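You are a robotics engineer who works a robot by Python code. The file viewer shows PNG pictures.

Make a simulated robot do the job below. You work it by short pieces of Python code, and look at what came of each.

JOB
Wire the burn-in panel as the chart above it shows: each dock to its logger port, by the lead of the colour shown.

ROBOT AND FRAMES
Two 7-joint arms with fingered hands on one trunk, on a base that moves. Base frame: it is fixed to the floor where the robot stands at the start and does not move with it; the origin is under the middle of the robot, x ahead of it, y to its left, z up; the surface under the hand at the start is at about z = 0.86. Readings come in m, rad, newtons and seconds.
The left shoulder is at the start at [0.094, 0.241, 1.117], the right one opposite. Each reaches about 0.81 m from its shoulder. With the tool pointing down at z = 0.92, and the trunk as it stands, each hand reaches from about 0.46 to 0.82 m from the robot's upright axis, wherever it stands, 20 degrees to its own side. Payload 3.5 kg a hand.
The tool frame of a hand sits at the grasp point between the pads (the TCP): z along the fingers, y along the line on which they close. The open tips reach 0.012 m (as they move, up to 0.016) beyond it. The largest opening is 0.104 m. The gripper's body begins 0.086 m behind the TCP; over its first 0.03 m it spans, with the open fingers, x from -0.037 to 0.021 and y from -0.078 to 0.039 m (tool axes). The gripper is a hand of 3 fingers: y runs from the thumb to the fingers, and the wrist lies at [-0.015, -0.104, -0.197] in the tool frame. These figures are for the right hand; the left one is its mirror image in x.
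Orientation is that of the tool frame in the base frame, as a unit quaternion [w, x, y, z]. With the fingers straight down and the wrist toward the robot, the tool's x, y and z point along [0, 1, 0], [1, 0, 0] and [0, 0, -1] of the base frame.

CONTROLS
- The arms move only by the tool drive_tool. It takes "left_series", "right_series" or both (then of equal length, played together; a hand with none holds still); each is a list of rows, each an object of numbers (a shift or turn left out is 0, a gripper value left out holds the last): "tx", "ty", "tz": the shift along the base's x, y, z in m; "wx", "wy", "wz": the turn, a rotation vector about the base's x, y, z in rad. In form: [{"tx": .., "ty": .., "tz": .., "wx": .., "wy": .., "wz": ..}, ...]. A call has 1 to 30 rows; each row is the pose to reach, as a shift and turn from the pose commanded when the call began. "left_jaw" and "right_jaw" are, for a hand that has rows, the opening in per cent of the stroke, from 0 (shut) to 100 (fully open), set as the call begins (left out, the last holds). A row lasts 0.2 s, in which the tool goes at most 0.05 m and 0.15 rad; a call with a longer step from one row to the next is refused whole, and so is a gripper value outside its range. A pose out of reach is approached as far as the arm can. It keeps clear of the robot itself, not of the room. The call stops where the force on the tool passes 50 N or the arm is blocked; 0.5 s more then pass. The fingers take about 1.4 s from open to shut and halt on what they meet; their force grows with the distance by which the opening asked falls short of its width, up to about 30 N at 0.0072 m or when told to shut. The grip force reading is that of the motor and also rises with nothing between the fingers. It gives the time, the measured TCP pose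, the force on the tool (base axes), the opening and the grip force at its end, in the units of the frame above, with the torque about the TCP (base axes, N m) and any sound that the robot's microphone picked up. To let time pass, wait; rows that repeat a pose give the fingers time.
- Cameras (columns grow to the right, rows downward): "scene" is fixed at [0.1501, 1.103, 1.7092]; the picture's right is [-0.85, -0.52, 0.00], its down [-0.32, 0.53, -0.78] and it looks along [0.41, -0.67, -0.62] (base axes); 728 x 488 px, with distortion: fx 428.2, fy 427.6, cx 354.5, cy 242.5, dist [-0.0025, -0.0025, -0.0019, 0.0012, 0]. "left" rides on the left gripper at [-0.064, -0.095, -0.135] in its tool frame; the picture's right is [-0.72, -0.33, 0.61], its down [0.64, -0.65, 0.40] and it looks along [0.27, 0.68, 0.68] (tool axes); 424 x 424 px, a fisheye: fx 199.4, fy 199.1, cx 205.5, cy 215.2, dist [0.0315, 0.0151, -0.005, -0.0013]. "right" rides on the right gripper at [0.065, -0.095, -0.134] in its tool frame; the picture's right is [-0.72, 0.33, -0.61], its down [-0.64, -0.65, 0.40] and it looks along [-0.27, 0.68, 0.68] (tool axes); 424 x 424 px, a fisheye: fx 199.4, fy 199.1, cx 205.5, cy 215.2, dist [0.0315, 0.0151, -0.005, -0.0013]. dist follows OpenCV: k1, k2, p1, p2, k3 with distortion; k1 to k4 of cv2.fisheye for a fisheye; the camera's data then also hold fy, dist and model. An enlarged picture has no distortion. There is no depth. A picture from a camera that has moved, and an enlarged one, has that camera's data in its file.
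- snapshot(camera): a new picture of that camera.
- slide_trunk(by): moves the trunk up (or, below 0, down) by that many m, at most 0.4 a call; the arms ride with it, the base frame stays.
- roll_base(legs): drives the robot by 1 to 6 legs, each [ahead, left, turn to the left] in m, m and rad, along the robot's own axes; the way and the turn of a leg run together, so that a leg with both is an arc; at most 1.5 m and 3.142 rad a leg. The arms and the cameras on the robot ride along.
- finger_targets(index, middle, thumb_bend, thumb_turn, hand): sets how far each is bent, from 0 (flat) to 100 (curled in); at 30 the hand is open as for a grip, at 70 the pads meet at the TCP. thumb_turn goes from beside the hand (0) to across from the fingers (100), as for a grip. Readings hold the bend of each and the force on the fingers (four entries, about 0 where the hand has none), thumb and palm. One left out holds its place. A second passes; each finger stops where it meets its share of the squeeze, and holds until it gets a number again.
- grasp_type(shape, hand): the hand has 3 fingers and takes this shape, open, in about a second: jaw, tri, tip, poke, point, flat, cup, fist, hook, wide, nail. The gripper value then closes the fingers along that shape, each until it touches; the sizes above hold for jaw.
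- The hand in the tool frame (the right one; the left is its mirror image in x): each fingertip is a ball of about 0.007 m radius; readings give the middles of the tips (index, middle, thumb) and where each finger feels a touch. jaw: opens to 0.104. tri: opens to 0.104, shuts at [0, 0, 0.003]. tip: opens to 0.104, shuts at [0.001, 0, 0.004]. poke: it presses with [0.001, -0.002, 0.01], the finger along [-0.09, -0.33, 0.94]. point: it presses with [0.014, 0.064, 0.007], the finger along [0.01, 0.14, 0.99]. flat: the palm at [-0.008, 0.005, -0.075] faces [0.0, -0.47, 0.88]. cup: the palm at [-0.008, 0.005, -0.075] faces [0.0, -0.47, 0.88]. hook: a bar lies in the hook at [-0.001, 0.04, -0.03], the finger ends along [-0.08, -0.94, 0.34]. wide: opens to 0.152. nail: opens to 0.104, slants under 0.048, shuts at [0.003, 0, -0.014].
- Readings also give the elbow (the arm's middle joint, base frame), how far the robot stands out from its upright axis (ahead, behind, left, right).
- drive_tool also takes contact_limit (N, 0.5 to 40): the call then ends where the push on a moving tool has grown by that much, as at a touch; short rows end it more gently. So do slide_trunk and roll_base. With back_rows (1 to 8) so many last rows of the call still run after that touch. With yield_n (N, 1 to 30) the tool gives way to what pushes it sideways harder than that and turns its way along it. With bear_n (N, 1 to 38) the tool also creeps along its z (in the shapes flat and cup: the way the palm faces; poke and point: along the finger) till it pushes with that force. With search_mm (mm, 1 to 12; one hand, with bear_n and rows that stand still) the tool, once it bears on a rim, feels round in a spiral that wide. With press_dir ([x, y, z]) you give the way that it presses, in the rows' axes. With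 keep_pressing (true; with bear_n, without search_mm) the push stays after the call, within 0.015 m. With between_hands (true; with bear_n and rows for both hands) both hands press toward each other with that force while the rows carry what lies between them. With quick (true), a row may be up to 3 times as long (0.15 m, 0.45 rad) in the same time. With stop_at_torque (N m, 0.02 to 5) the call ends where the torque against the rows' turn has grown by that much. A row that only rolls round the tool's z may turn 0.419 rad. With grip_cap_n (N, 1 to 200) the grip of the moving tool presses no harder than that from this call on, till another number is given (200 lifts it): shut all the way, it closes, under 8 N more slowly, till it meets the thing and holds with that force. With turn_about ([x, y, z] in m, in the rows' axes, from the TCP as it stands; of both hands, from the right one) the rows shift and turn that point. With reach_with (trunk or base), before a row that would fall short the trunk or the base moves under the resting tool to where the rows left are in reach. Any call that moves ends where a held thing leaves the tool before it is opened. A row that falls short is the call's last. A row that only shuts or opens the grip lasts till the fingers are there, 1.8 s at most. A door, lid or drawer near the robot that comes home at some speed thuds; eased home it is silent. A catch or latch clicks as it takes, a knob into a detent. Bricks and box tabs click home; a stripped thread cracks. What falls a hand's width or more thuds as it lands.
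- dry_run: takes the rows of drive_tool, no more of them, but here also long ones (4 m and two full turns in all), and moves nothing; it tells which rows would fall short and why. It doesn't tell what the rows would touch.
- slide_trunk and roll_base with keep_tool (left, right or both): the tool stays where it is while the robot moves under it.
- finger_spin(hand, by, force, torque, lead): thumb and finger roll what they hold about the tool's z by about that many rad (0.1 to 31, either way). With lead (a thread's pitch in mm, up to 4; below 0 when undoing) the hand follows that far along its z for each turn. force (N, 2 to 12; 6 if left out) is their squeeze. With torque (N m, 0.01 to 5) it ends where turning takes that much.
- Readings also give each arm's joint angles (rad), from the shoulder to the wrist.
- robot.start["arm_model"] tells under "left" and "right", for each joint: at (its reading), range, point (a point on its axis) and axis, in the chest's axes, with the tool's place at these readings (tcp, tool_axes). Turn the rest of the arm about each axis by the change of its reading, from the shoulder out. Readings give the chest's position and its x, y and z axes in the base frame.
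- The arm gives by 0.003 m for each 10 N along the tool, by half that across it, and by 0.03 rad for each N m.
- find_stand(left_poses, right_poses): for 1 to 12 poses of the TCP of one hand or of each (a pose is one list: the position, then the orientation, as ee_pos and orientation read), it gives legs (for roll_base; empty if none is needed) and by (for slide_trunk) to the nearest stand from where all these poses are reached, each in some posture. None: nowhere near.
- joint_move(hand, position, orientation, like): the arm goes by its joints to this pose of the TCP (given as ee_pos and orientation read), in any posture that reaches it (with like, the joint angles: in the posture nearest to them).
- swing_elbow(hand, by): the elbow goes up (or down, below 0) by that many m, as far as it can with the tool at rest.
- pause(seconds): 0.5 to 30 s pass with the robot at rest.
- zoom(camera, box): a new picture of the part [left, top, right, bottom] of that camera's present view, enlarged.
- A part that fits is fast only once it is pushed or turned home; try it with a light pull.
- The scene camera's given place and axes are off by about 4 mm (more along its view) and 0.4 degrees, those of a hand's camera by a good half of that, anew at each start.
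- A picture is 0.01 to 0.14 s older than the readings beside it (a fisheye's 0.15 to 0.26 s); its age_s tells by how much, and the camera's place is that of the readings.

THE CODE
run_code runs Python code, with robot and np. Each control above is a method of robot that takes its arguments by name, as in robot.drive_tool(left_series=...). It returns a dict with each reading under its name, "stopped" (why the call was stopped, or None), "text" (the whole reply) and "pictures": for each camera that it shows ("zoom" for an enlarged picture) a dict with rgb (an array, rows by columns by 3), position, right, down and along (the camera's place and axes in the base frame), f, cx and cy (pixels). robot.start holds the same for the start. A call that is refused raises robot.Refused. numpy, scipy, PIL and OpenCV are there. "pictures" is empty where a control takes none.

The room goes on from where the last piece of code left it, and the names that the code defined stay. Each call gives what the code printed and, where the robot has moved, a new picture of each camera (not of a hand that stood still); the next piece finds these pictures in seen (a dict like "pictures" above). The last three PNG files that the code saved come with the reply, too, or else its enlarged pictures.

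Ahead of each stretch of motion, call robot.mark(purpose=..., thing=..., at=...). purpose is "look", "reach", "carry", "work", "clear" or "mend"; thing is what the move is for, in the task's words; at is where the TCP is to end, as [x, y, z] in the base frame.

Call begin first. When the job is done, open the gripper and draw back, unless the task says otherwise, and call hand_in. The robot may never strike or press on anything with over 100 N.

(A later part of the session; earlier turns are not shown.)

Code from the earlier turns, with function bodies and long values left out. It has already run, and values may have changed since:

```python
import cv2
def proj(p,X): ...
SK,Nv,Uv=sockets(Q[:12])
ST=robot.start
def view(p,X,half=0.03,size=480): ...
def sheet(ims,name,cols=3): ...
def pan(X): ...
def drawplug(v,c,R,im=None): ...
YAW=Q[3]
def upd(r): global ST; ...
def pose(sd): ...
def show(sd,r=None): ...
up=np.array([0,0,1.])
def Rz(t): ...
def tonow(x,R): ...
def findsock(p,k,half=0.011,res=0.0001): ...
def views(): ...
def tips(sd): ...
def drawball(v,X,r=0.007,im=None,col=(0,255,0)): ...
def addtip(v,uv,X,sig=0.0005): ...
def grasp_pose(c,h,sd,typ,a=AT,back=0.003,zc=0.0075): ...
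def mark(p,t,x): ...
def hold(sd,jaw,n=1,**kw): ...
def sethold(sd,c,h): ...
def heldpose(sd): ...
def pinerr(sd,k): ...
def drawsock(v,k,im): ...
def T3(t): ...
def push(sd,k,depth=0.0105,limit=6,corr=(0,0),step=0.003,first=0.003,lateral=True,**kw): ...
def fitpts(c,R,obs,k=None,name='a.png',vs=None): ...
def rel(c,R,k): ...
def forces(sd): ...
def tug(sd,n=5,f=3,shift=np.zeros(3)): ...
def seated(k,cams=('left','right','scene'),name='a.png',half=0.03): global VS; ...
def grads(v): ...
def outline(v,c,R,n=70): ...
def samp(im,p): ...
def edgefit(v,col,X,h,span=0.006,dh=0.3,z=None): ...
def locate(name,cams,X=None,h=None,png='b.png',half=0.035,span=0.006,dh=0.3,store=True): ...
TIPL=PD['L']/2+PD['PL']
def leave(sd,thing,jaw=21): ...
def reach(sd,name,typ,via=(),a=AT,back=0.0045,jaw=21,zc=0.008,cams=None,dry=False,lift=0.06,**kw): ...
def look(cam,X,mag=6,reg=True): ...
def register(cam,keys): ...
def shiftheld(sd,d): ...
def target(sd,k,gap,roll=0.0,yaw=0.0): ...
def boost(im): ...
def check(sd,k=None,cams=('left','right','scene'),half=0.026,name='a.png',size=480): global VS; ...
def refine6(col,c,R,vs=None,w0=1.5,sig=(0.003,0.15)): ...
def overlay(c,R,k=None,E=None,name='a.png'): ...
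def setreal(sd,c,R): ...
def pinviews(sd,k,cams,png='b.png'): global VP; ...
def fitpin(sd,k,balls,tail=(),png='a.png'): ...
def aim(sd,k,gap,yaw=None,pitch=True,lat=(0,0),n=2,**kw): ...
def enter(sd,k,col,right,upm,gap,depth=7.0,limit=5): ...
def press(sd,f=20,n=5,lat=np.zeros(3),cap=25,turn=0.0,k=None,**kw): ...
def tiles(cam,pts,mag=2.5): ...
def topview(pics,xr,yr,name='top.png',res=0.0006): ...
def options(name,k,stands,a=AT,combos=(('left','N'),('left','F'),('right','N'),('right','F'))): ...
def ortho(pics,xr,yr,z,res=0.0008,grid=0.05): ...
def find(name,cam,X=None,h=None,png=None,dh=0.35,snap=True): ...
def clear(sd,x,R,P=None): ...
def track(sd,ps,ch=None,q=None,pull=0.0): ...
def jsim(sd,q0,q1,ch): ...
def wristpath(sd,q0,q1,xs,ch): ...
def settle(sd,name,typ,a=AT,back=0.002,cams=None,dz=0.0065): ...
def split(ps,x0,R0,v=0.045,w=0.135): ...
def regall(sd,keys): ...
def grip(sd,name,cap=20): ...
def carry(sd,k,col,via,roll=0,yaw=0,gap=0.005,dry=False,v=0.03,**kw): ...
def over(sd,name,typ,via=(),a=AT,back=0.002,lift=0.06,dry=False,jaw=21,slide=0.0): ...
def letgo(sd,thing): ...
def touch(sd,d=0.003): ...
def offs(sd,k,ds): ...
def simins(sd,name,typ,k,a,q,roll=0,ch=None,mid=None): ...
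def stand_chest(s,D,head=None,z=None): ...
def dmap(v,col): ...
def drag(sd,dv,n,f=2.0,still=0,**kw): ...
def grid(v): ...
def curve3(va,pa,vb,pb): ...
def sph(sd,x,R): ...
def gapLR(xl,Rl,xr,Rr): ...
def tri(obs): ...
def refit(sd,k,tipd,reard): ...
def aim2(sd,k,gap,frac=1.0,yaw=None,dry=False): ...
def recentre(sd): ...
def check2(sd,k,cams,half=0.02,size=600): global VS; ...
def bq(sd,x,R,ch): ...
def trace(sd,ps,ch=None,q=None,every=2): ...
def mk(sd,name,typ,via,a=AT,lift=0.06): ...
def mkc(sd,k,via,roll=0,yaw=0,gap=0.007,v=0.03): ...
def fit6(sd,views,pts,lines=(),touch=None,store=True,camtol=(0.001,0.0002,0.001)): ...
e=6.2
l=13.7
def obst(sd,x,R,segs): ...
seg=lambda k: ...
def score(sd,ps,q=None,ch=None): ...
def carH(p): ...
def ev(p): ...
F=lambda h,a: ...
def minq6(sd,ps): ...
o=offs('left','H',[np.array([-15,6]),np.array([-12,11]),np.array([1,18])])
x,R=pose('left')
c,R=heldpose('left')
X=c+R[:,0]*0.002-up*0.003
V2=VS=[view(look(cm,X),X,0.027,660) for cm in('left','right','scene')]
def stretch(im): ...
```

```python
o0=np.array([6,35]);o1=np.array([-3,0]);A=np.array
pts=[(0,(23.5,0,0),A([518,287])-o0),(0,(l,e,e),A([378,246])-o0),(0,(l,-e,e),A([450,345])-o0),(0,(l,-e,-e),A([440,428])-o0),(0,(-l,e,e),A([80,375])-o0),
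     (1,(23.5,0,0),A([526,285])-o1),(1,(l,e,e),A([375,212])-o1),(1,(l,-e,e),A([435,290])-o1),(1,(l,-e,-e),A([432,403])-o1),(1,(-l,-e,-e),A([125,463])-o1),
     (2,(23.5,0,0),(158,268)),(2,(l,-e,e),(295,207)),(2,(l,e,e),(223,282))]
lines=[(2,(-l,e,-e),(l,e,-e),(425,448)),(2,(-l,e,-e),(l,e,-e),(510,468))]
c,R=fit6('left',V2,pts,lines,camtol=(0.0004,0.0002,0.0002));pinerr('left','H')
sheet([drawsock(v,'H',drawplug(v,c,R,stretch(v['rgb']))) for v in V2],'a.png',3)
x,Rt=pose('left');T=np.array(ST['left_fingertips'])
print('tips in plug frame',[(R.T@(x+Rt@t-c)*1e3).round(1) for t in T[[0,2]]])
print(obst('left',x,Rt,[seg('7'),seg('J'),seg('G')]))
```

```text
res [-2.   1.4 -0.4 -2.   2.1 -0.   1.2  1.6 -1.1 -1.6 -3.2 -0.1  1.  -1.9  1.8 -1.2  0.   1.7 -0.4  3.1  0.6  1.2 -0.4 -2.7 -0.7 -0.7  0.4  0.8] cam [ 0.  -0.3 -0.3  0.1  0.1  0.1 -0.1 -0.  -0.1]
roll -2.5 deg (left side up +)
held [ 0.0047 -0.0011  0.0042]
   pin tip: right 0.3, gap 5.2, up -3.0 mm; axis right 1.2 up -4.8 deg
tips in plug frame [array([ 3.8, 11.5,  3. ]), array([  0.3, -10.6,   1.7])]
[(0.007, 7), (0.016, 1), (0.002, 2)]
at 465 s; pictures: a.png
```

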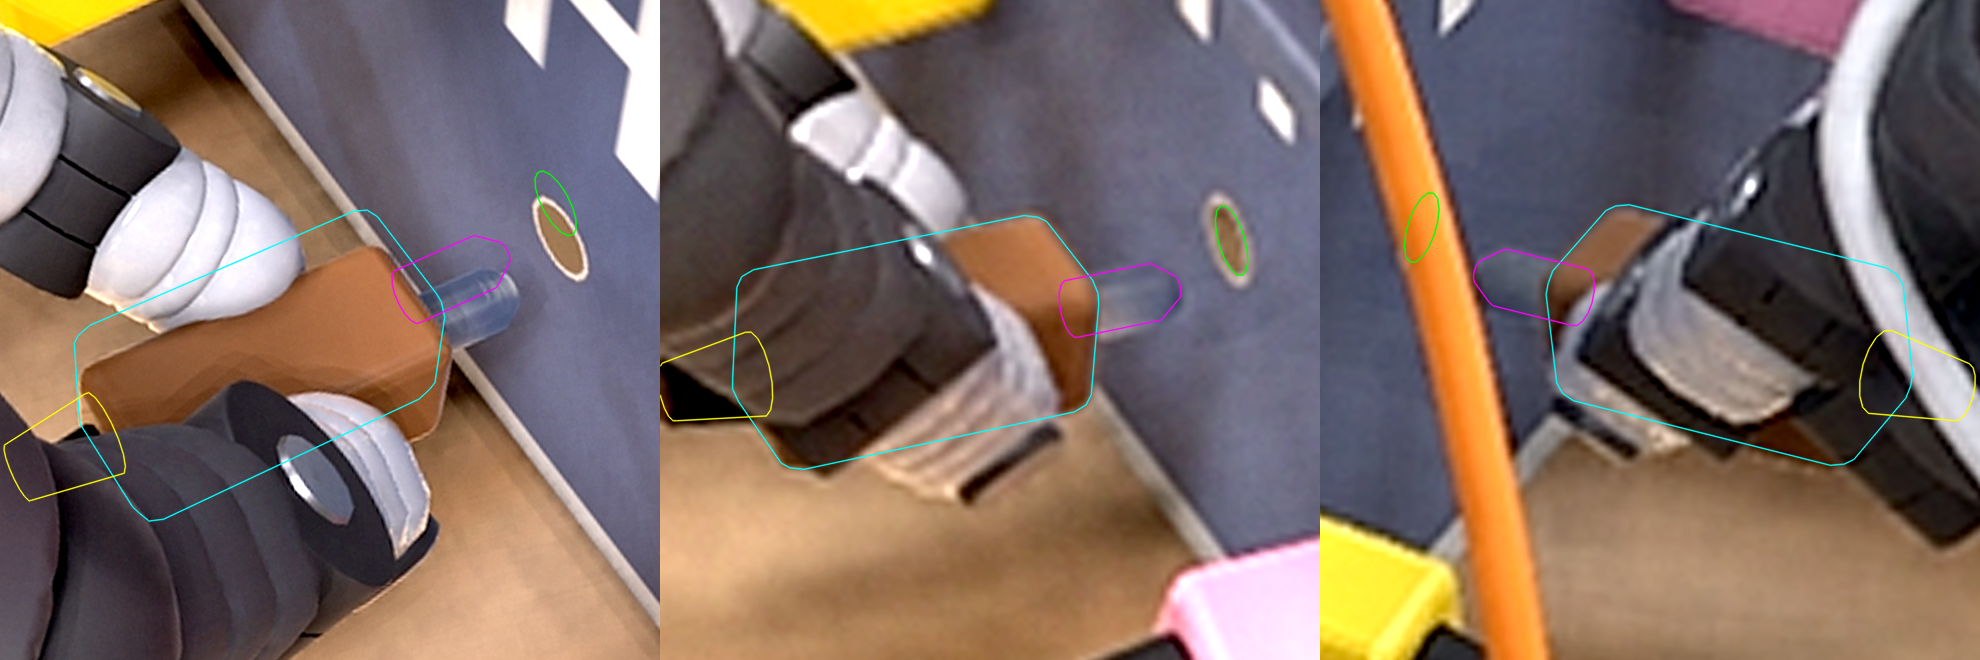

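```python
aim2('left','H',0.002,1.0,yaw=0.0)
def clean(sd,k,cams,half=0.02,size=600):
    global VS
    c,R=heldpose(sd);X=c+R[:,0]*0.016;VS=[view(look(cm,X),X,half,size) for cm in cams]
    raw=[stretch(v['rgb']) for v in VS];sheet(raw+[drawsock(v,k,drawplug(v,c,R,im.copy())) for v,im in zip(VS,raw)],'a.png',len(cams));pinerr(sd,k)
    print('   model tip',[proj(v,c+R[:,0]*TIPL).round() for v in VS],'socket',[proj(v,SK[k]).round() for v in VS])
register('right','H48R');clean('left','H',('left','right','scene'))
```

```text
left t 465.8 stop: None | tcp [0.8249 0.2249 0.9077] pan [0.3493 0.0266 0.0066] F [-1.0, -0.5, 0.6] w 0.0044 grip 9.2 
   q [0.836, 0.03, -0.956, 0.93, -0.328, -1.428, 2.772] elbow [0.4452, 0.2195, 1.093]
   force right 0.3 out 1.1 up 0.6 [10.7, 0.0, 0.1, 0.0, 10.7, 0.1] [-0.0009, 0.01, 0.005] [0.004, -0.0118, 0.0033]
   pin tip: right 1.0, gap 3.0, up 0.5 mm; axis right 0.2 up 0.1 deg
  register right ['4', '8', 'R'] shift mm [-0.8  2.5 -0.7] turn mrad [ 1.2 -0.9  1.2] worst 0.4
   pin tip: right 1.0, gap 3.0, up 0.5 mm; axis right 0.2 up 0.1 deg
   model tip [array([385., 242.]), array([401., 269.]), array([201., 268.])] socket [array([409., 215.]), array([434., 255.]), array([154., 269.])]
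at 466 s; pictures: scene, left, a.png
```

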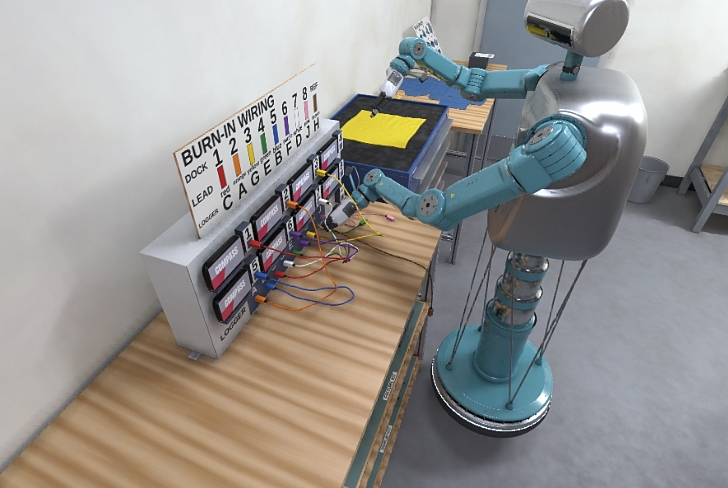

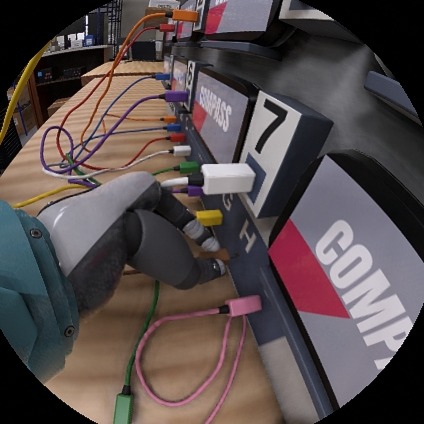

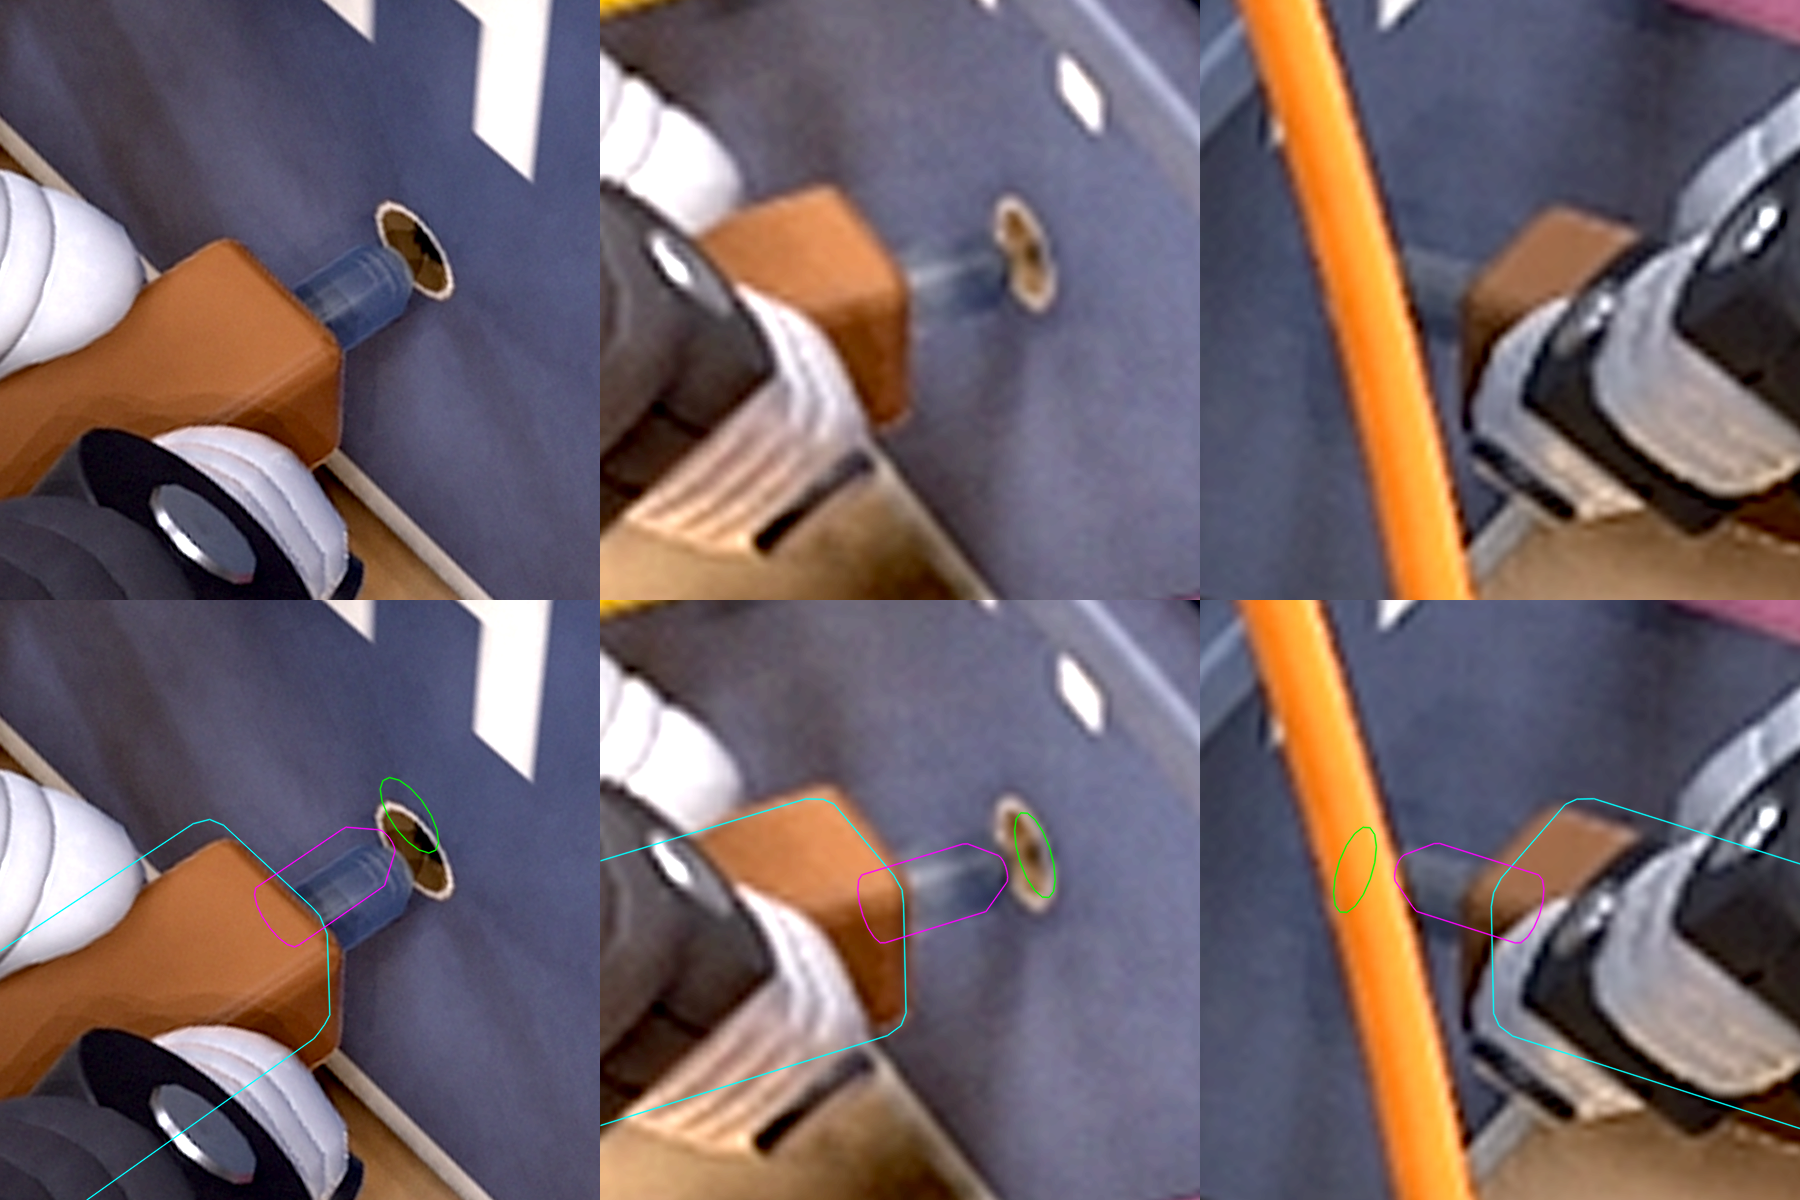

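```python
o=offs('left','H',[np.array([9,-15]),np.array([15,-9]),np.array([-28,10])]);print(o)
if abs(o[0])<1.5 and abs(o[1])<1.5:
    d=enter('left','H','brown',o[0],o[1]-0.4,o[2],depth=6)
    register('right','48R');seated('H',name='a.png')
```

```text
res [-0.2 -0.3 -0.1  0.4 -0.1 -0.2]
   pin tip: right -0.1, gap 1.4, up -0.1 mm; axis right 0.2 up 0.1 deg
(np.float64(-0.05491438778379418), np.float64(-0.14724479754002484), np.float64(1.4422764345480634))
left t 467.8 stop: stopped in row 4 (left hand): the force on the tool changed by as much as was asked; the commanded pose now lies on the row's line, as far along as the tool got | tcp [0.8305 0.2267 0.9085] pan [0.3485 0.0208 0.0074] F [-2.3, 0.6, -0.6] w 0.0026 grip 18.1 
   q [0.852, 0.016, -0.951, 0.888, -0.328, -1.408, 2.772] elbow [0.4488, 0.2179, 1.0922]
   force right -1.0 out 2.2 up -0.6 [19.9, 0.1, 0.0, 0.0, 18.5, 0.1] [-0.0006, 0.0086, 0.0051] [0.0044, -0.0106, 0.0033]
   depth by the arm 4.4 mm
  register right ['4', '8', 'R'] shift mm [-0.4  2.4 -1. ] turn mrad [ 1.7 -0.3  1.1] worst 0.6
at 470 s; pictures: scene, left, a.png
```

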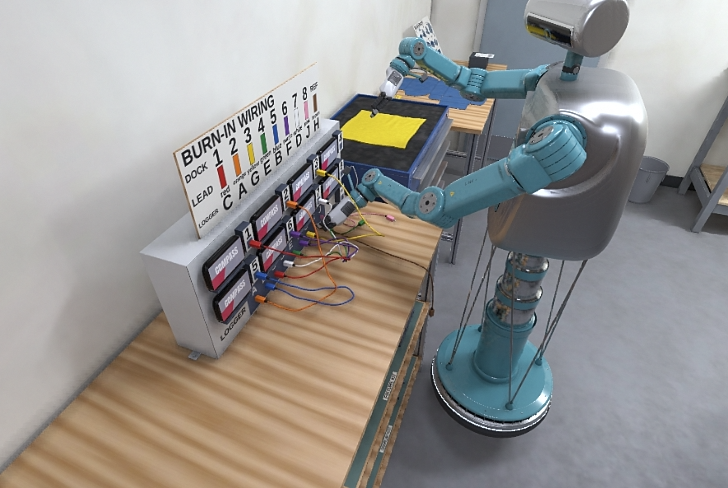

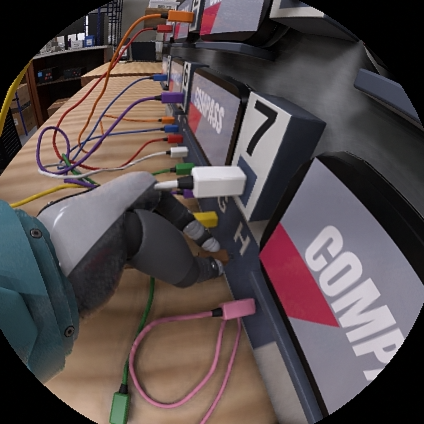

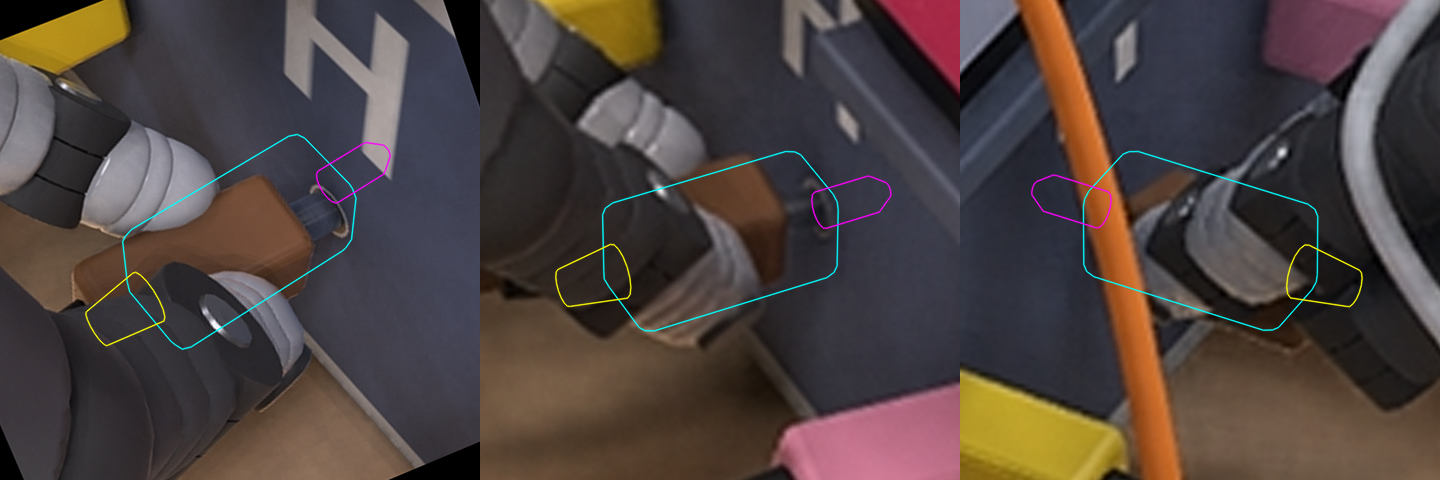

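```python
ok=press('left',19,n=6,turn=0.035,k='H');print(ok)
seated('H',name='a.png')
```

```text
left t 470.9 stop: None | tcp [0.8345 0.2271 0.9084] pan [0.3488 0.0167 0.0073] F [-17.6, 1.0, 4.0] w 0.0005 grip 24.9 
   q [0.888, -0.035, -0.939, 0.775, -0.333, -1.391, 2.8] elbow [0.46, 0.2048, 1.1092]
   force right -4.1 out 17.2 up 4.0 [27.1, 0.0, 0.0, 0.2, 25.7, 0.0] [-0.0006, 0.0086, 0.0051] [0.0104, -0.0086, 0.0017]
   went 4.0 mm
False
at 471 s; pictures: scene, left, a.png
```

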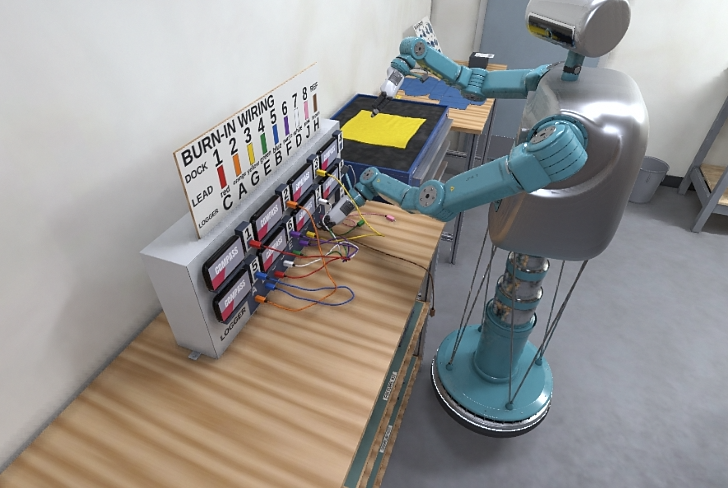

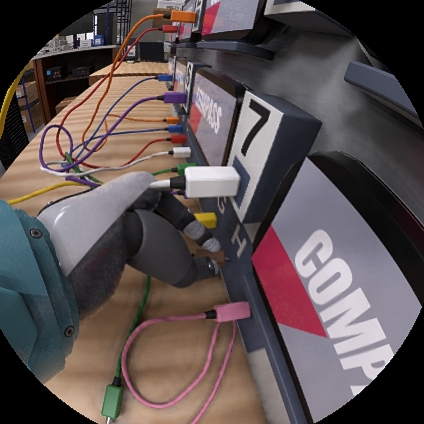

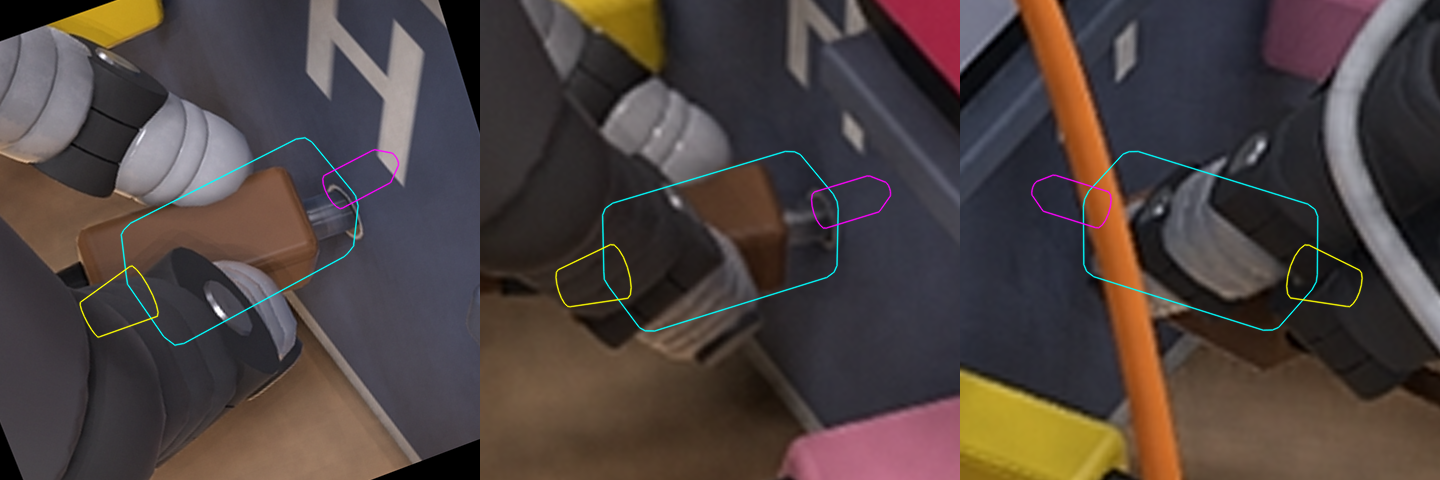

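```python
mark('mend','brown plug jammed askew in H: ease off',pose('left')[0]-Nv*0.004)
upd(robot.drive_tool(left_series=[T3(-Nv*0.002),T3(-Nv*0.0035),T3(-Nv*0.004)],grip_cap_n=25));show('left');forces('left')
upd(robot.drive_tool(left_series=[T3(np.zeros(3))]*4,left_jaw=0,grip_cap_n=4));show('left');forces('left')
register('right','48R');seated('H',name='a.png')
```

```text
left t 471.6 stop: None | tcp [0.8341 0.227  0.9085] pan [0.3489 0.0172 0.0074] F [-11.6, 0.8, 4.3] w 0.0004 grip 25.4 
   q [0.881, -0.03, -0.939, 0.792, -0.335, -1.398, 2.8] elbow [0.4598, 0.2034, 1.1047]
   force right -2.8 out 11.3 up 4.3 [27.6, 0.1, 0.0, 0.1, 25.2, 0.0] [-0.0006, 0.0086, 0.0051] [0.0104, -0.0086, 0.0017]
left t 472.9 stop: None | tcp [0.8354 0.2264 0.9078] pan [0.3497 0.016  0.0067] F [-5.3, 0.6, 0.1] w 0.0 grip 4.4 
   q [0.887, -0.035, -0.941, 0.778, -0.335, -1.386, 2.8] elbow [0.4611, 0.2028, 1.1072]
   force right -1.5 out 5.1 up 0.1 [6.9, 0.1, 0.0, 0.0, 5.8, 0.0] [-0.0006, 0.0071, 0.0055] [0.0034, -0.0094, 0.0037]
  register right ['4', '8', 'R'] shift mm [0.1 2.1 0. ] turn mrad [ 2.2 -2.1  0.6] worst 0.4
at 473 s; pictures: scene, a.png
```

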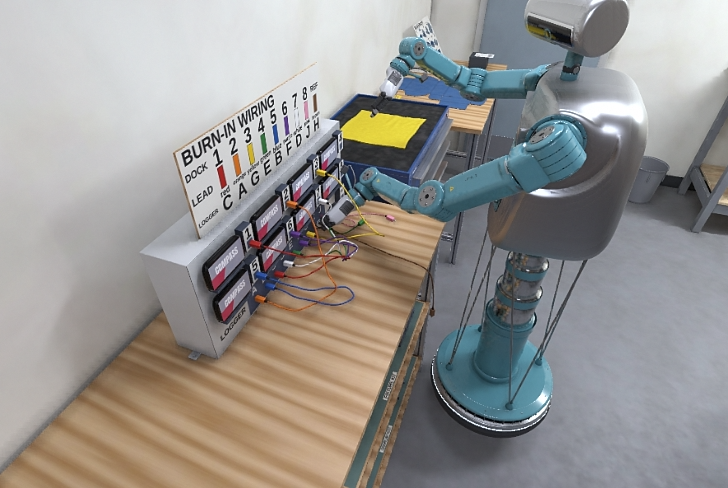

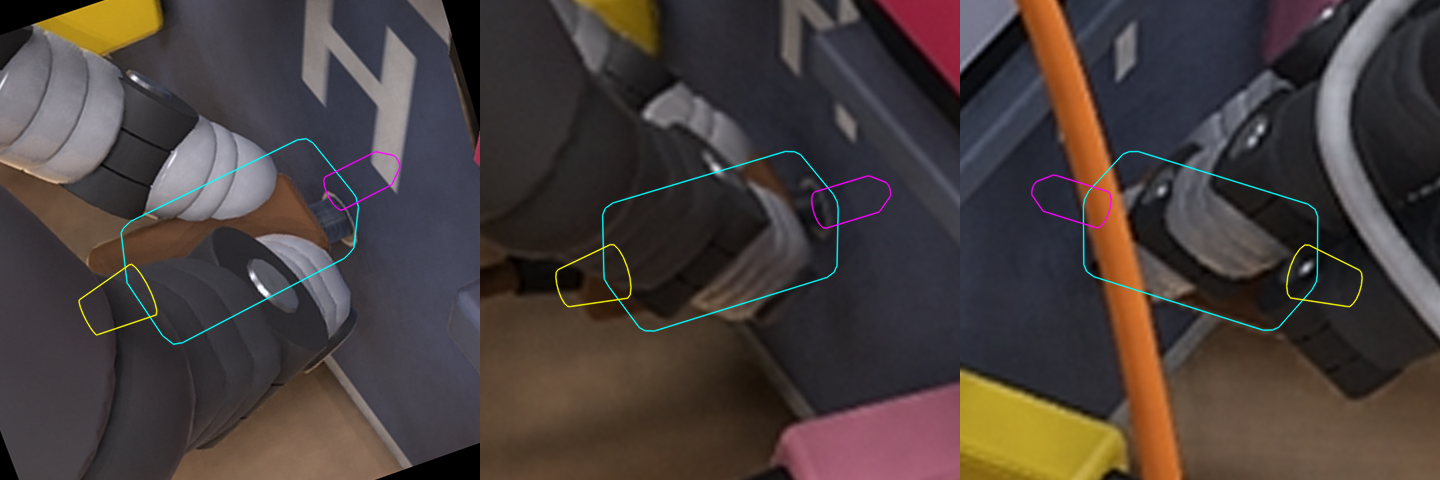

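```python
X=SK['H']-Nv*0.017
V2=VS=[view(look(cm,X),X,0.027,660) for cm in('left','right','scene')]
sheet([stretch(v['rgb']) for v in V2],'a.png',3)
print([proj(v,SK['H']).round(1) for v in V2])
x,Rt=pose('left');T=np.array(ST['left_fingertips'])
print([(pan(x+Rt@t)*1e3).round(1) for t in T[[0,2]]],ST['left_touch'],[(pan(x+Rt@np.array(t))*1e3).round(1) for t in ST['left_touch'] if t is not None],pan(SK['H']))
```

```text
[array([505.7, 245.8]), array([515.4, 274.3]), array([147.2, 273.1])]
[array([342.6,  12. ,   2.8]), array([359.4,  14.7,   2.6])] [[-0.0014, 0.0064, 0.0046], None, [0.0019, -0.0077, 0.0027]] [array([343.2,  12.1,   4.1]), array([357.5,  14.6,   4.2])] [0.3501 0.     0.    ]
at 473 s; pictures: a.png
```

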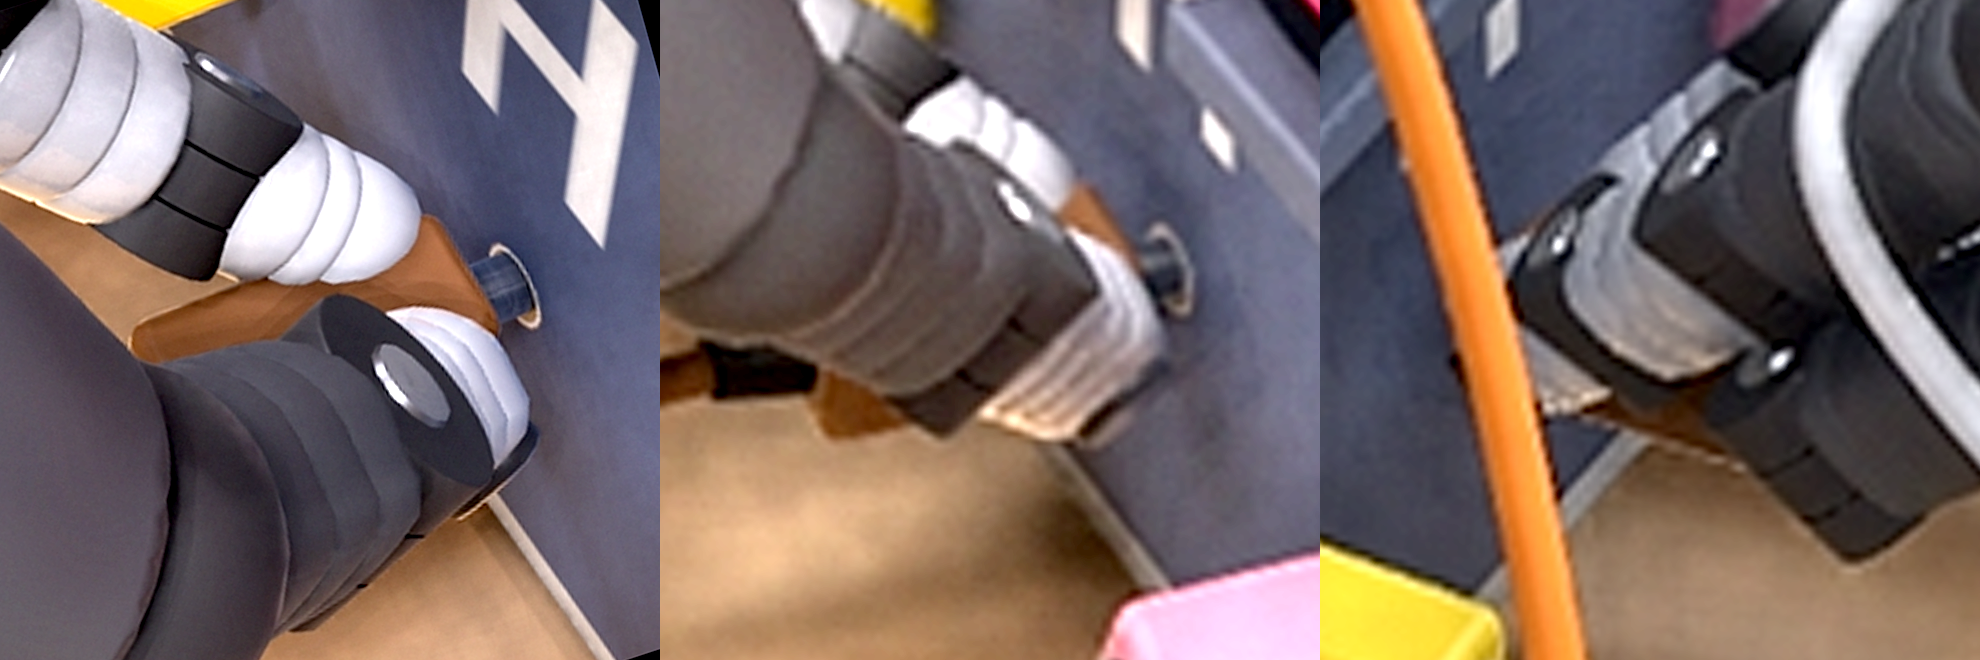

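```python
mark('mend','brown plug in H: grip anew further back',pose('left')[0]-Nv*0.008-up*0.003)
upd(robot.drive_tool(left_series=[T3(np.zeros(3))]*3,left_jaw=17,grip_cap_n=20));show('left');forces('left')
V2=VS=[view(look(cm,X),X,0.027,660) for cm in('left','right','scene')]
sheet([stretch(v['rgb']) for v in V2],'a.png',3)
print([proj(v,SK['H']).round(1) for v in V2])
```

```text
left t 475.1 stop: None | tcp [0.8351 0.2262 0.9081] pan [0.3498 0.0163 0.007 ] F [-1.3, -1.2, 0.2] w 0.0176 grip 0.1 
   q [0.883, -0.031, -0.941, 0.787, -0.337, -1.391, 2.8] elbow [0.4577, 0.2051, 1.1053]
   force right 1.0 out 1.5 up 0.2 [0.0, 0.1, 0.1, 0.1, 0.0, 0.0] [-0.0001, 0.0172, 0.0041] [0.0003, -0.0169, 0.0031]
[array([505.3, 245.4]), array([515.5, 274.7]), array([147.2, 273.1])]
at 475 s; pictures: scene, left, a.png
```

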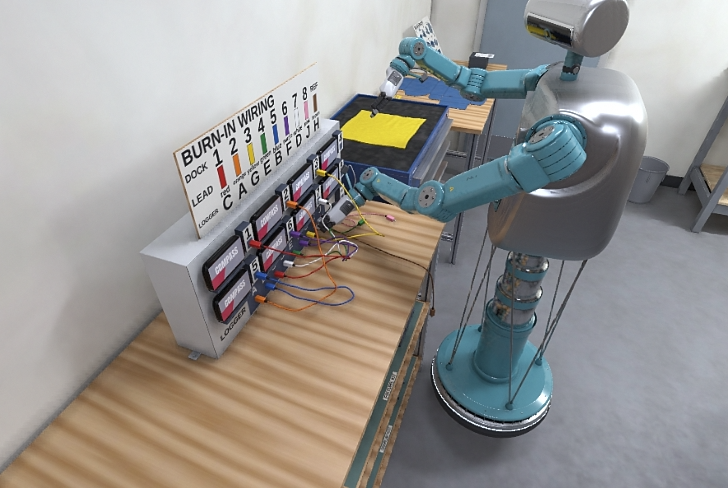

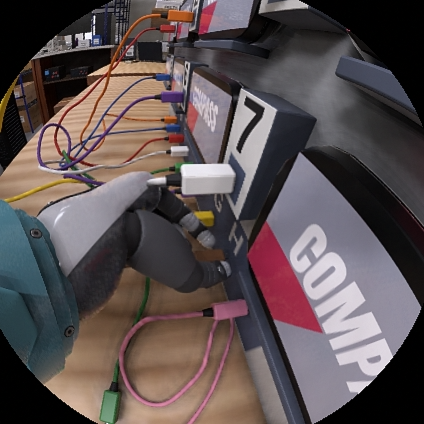

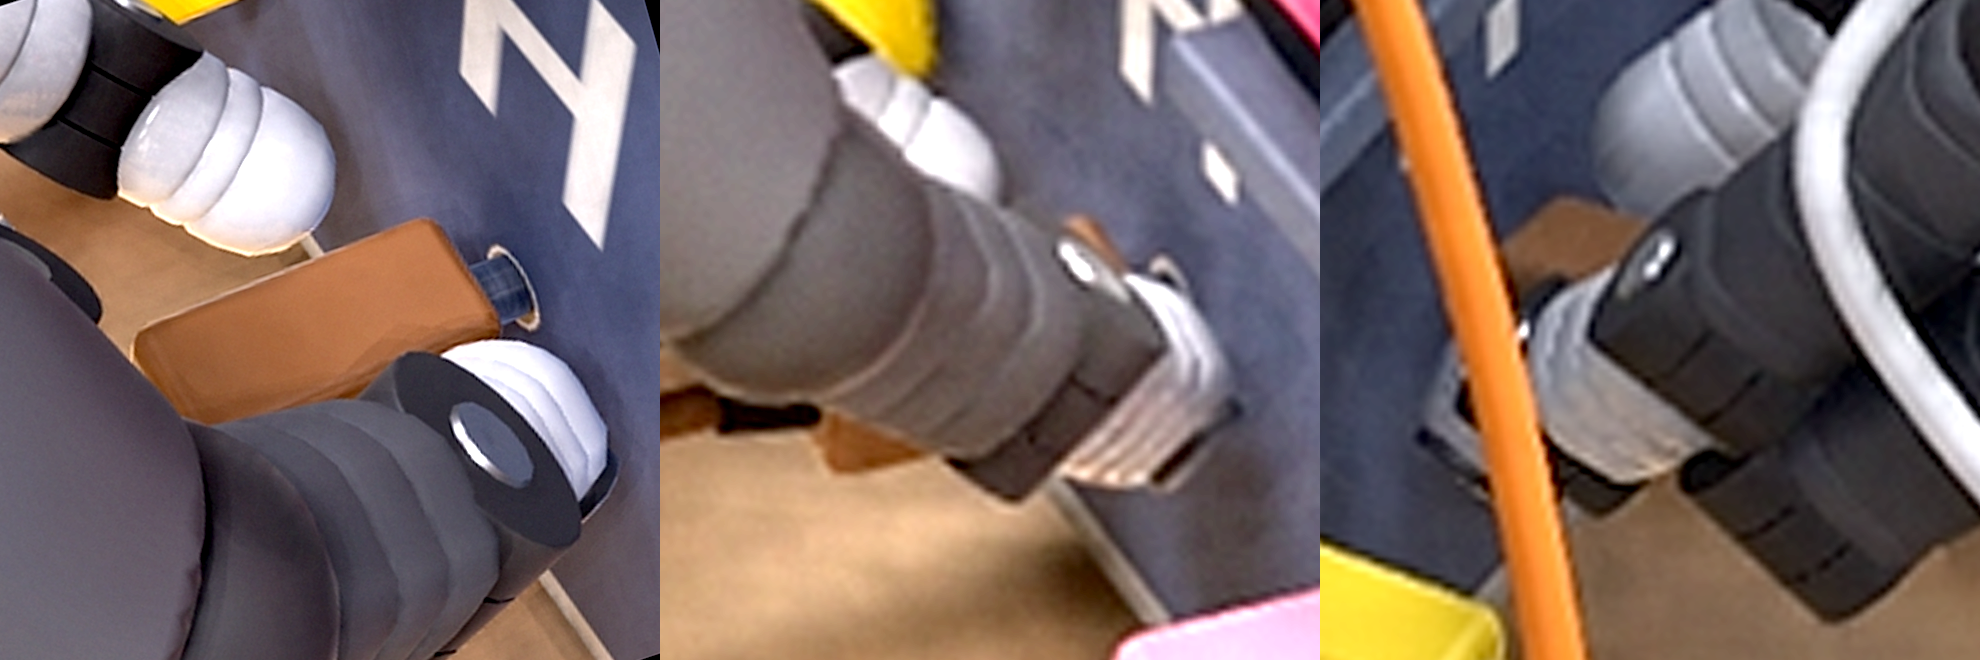

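```python
register('right','48R')
V2=VS=[view(look(cm,X),X,0.027,660) for cm in('left','right','scene')]
x,Rt=pose('left');T=np.array(ST['left_fingertips']);ims=[]
cp=SK['H']-Nv*(0.014+0.0045)
for v in V2:
    im=drawsock(v,'H',drawplug(v,cp,Rz(YAW),stretch(v['rgb'])))
    for t in T[[0,2]]:
        P=x+Rt@t;uv=proj(v,P);r=v['f']*0.006/np.linalg.norm(P-v['position']);cv2.circle(im,tuple(int(a) for a in uv),int(r),(255,0,0),1)
    ims.append(im)
sheet(ims,'a.png',3);print([(pan(x+Rt@t)*1e3).round(1) for t in T[[0,2]]])
```

```text
register right ['4', '8', 'R'] shift mm [0.1 2.  0.1] turn mrad [ 1.9 -2.3  0.6] worst 0.5
[array([332.7,  14.5,   2.8]), array([366.6,  12.9,   6.3])]
at 475 s; pictures: a.png
```

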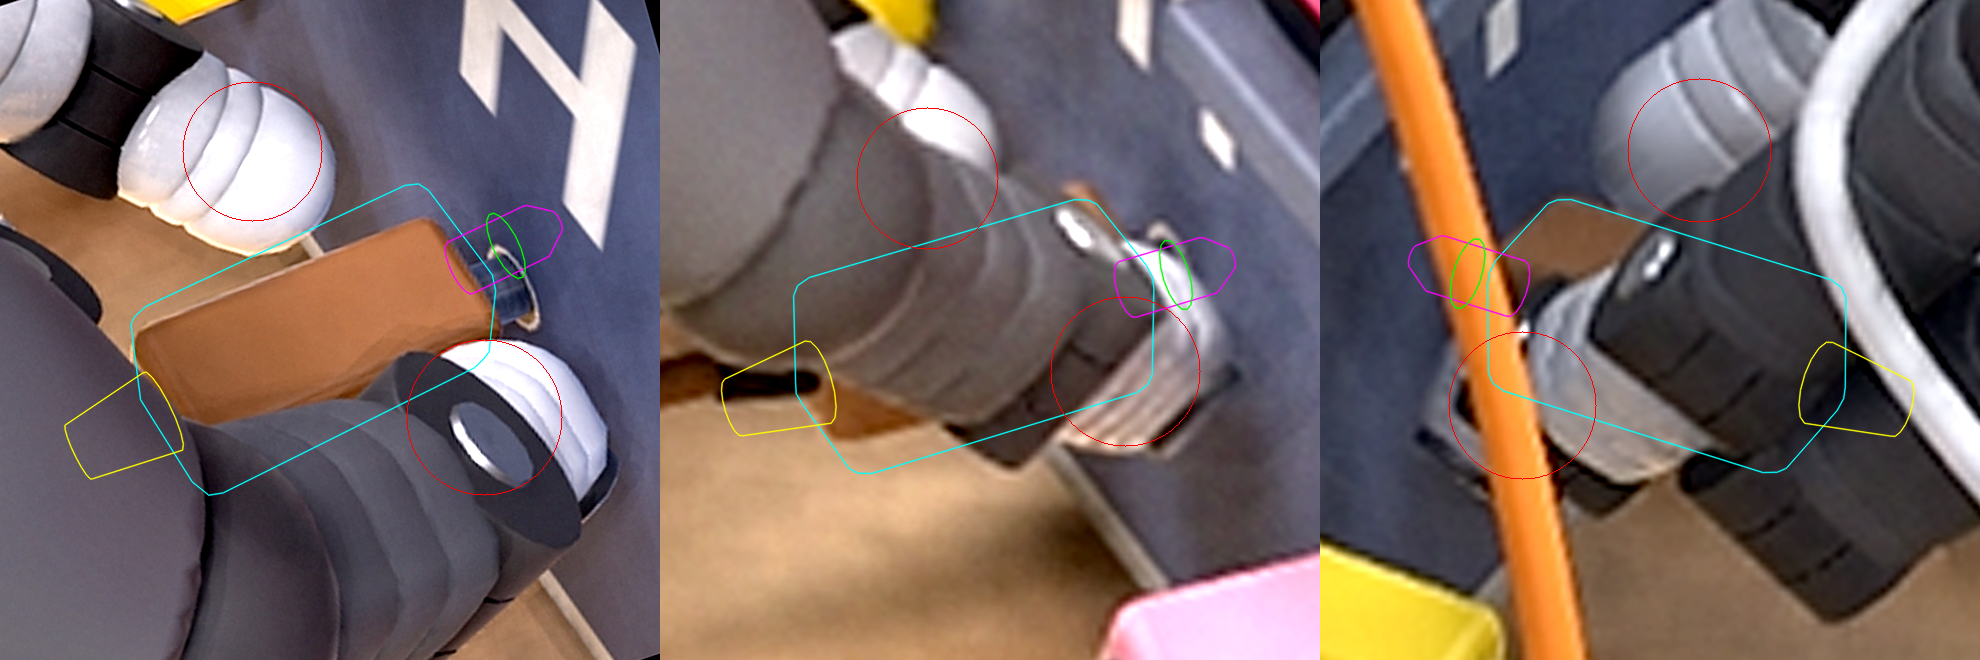

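```python
dv=-Nv*0.0095-up*0.004
rw=[{**T3(-Nv*0.005-up*0.0005),'wz':0.015},{**T3(dv),'wz':0.03},{**T3(dv),'wz':0.03}]
upd(robot.drive_tool(left_series=rw));show('left');forces('left')
V2=VS=[view(look(cm,X),X,0.027,660) for cm in('left','right','scene')]
x,Rt=pose('left');T=np.array(ST['left_fingertips']);ims=[]
for v in V2:
    im=drawsock(v,'H',drawplug(v,cp,Rz(YAW),stretch(v['rgb'])))
    for t in T[[0,2]]:
        P=x+Rt@t;uv=proj(v,P);r=v['f']*0.006/np.linalg.norm(P-v['position']);cv2.circle(im,tuple(int(a) for a in uv),int(r),(255,0,0),1)
    ims.append(im)
sheet(ims,'a.png',3);print([(pan(x+Rt@t)*1e3).round(1) for t in T[[0,2]]])
```

```text
left t 475.9 stop: None | tcp [0.8281 0.223  0.9041] pan [0.3517 0.0238 0.003 ] F [-0.6, -0.6, 0.3] w 0.0175 grip 0.1 
   q [0.867, -0.038, -0.937, 0.799, -0.351, -1.424, 2.827] elbow [0.4571, 0.2016, 1.1013]
   force right 0.5 out 0.7 up 0.3 [0.1, 0.0, 0.1, 0.0, 0.0, 0.0] [0.0003, 0.0151, 0.0042] [0.0003, -0.0169, 0.0031]
[array([336.8,  22.4,  -1.4]), array([368.5,  19.8,   2.3])]
at 476 s; pictures: scene, left, a.png
```

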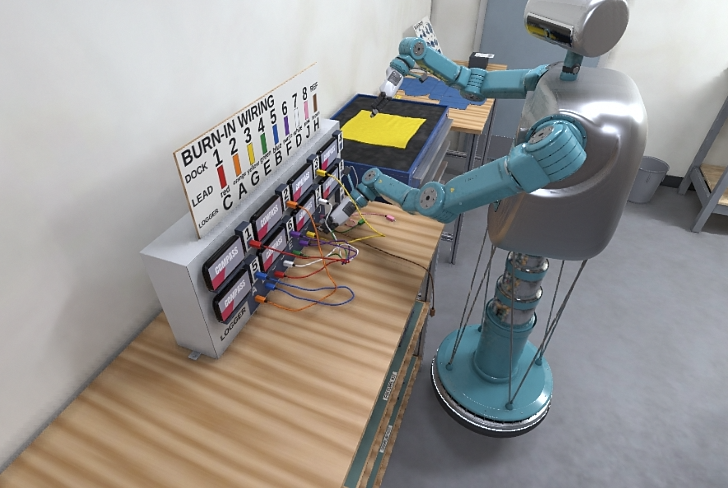

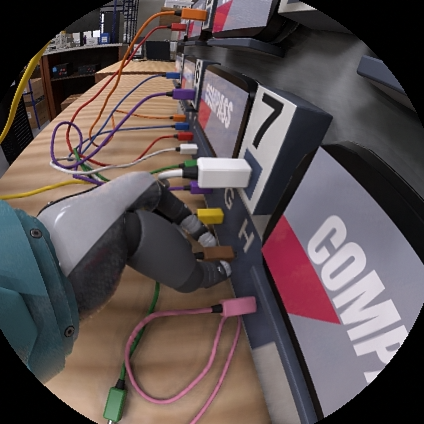

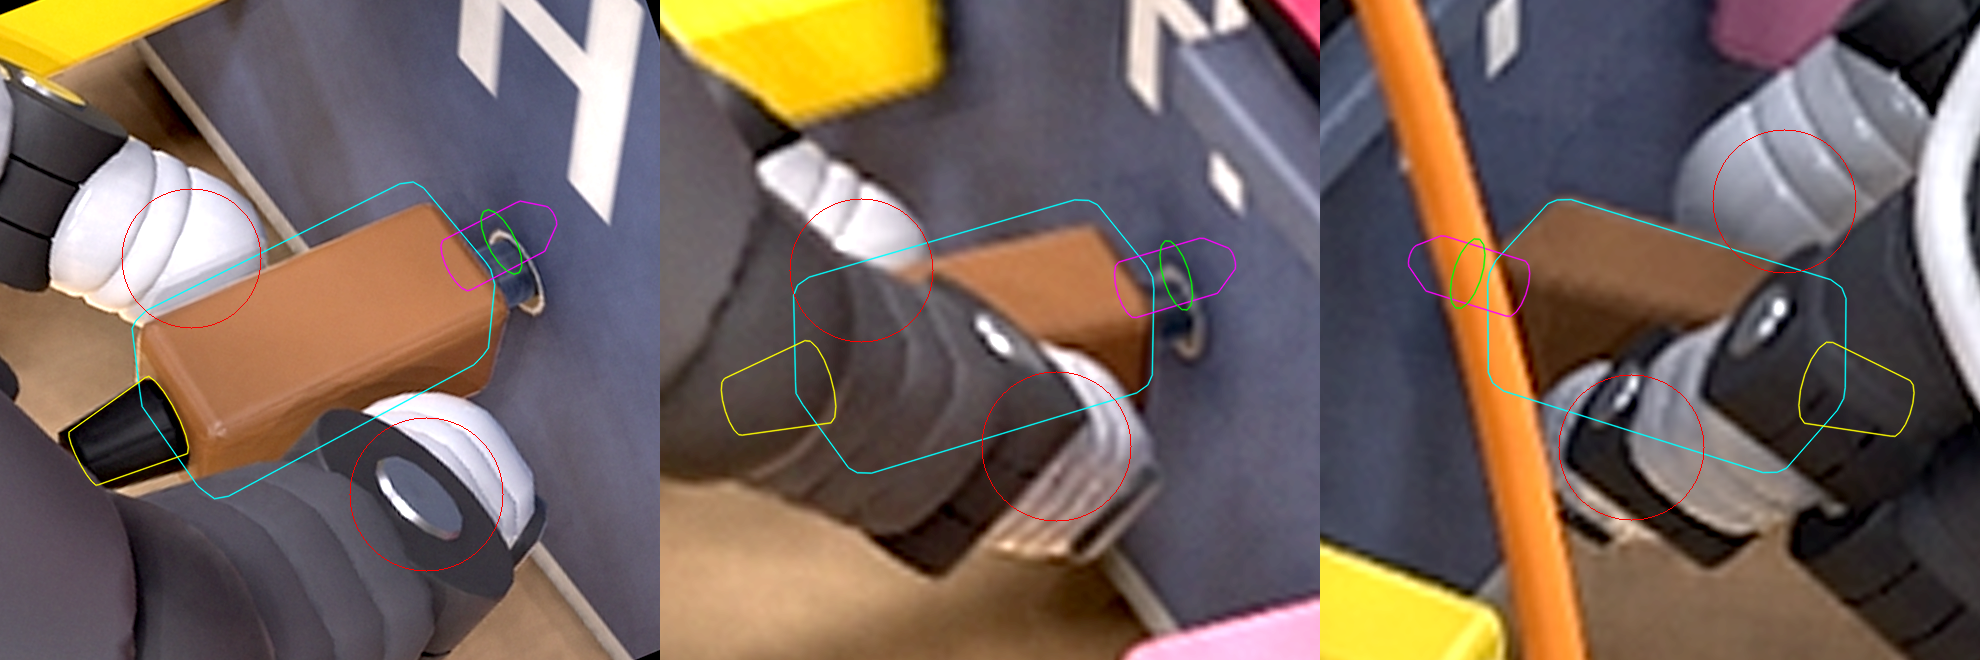

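```python
upd(robot.drive_tool(left_series=[T3(-Uv*0.0006)]*4,left_jaw=0,grip_cap_n=22));show('left');forces('left')
V2=VS=[view(look(cm,X),X,0.027,660) for cm in('left','right','scene')]
sheet([drawsock(v,'H',drawplug(v,cp,Rz(YAW),stretch(v['rgb']))) for v in V2],'a.png',3)
```

```text
left t 477.8 stop: None | tcp [0.8288 0.2241 0.9044] pan [0.3508 0.0229 0.0033] F [0.9, -0.9, -0.5] w 0.0074 grip 22.2 
   q [0.866, -0.037, -0.937, 0.799, -0.351, -1.421, 2.827] elbow [0.4548, 0.1989, 1.1035]
   force right 1.0 out -0.7 up -0.5 [21.7, 0.0, 0.0, 0.0, 22.2, 0.0] [-0.0008, 0.0101, 0.0042] [0.0001, -0.0119, 0.0037]
at 478 s; pictures: scene, left, a.png
```

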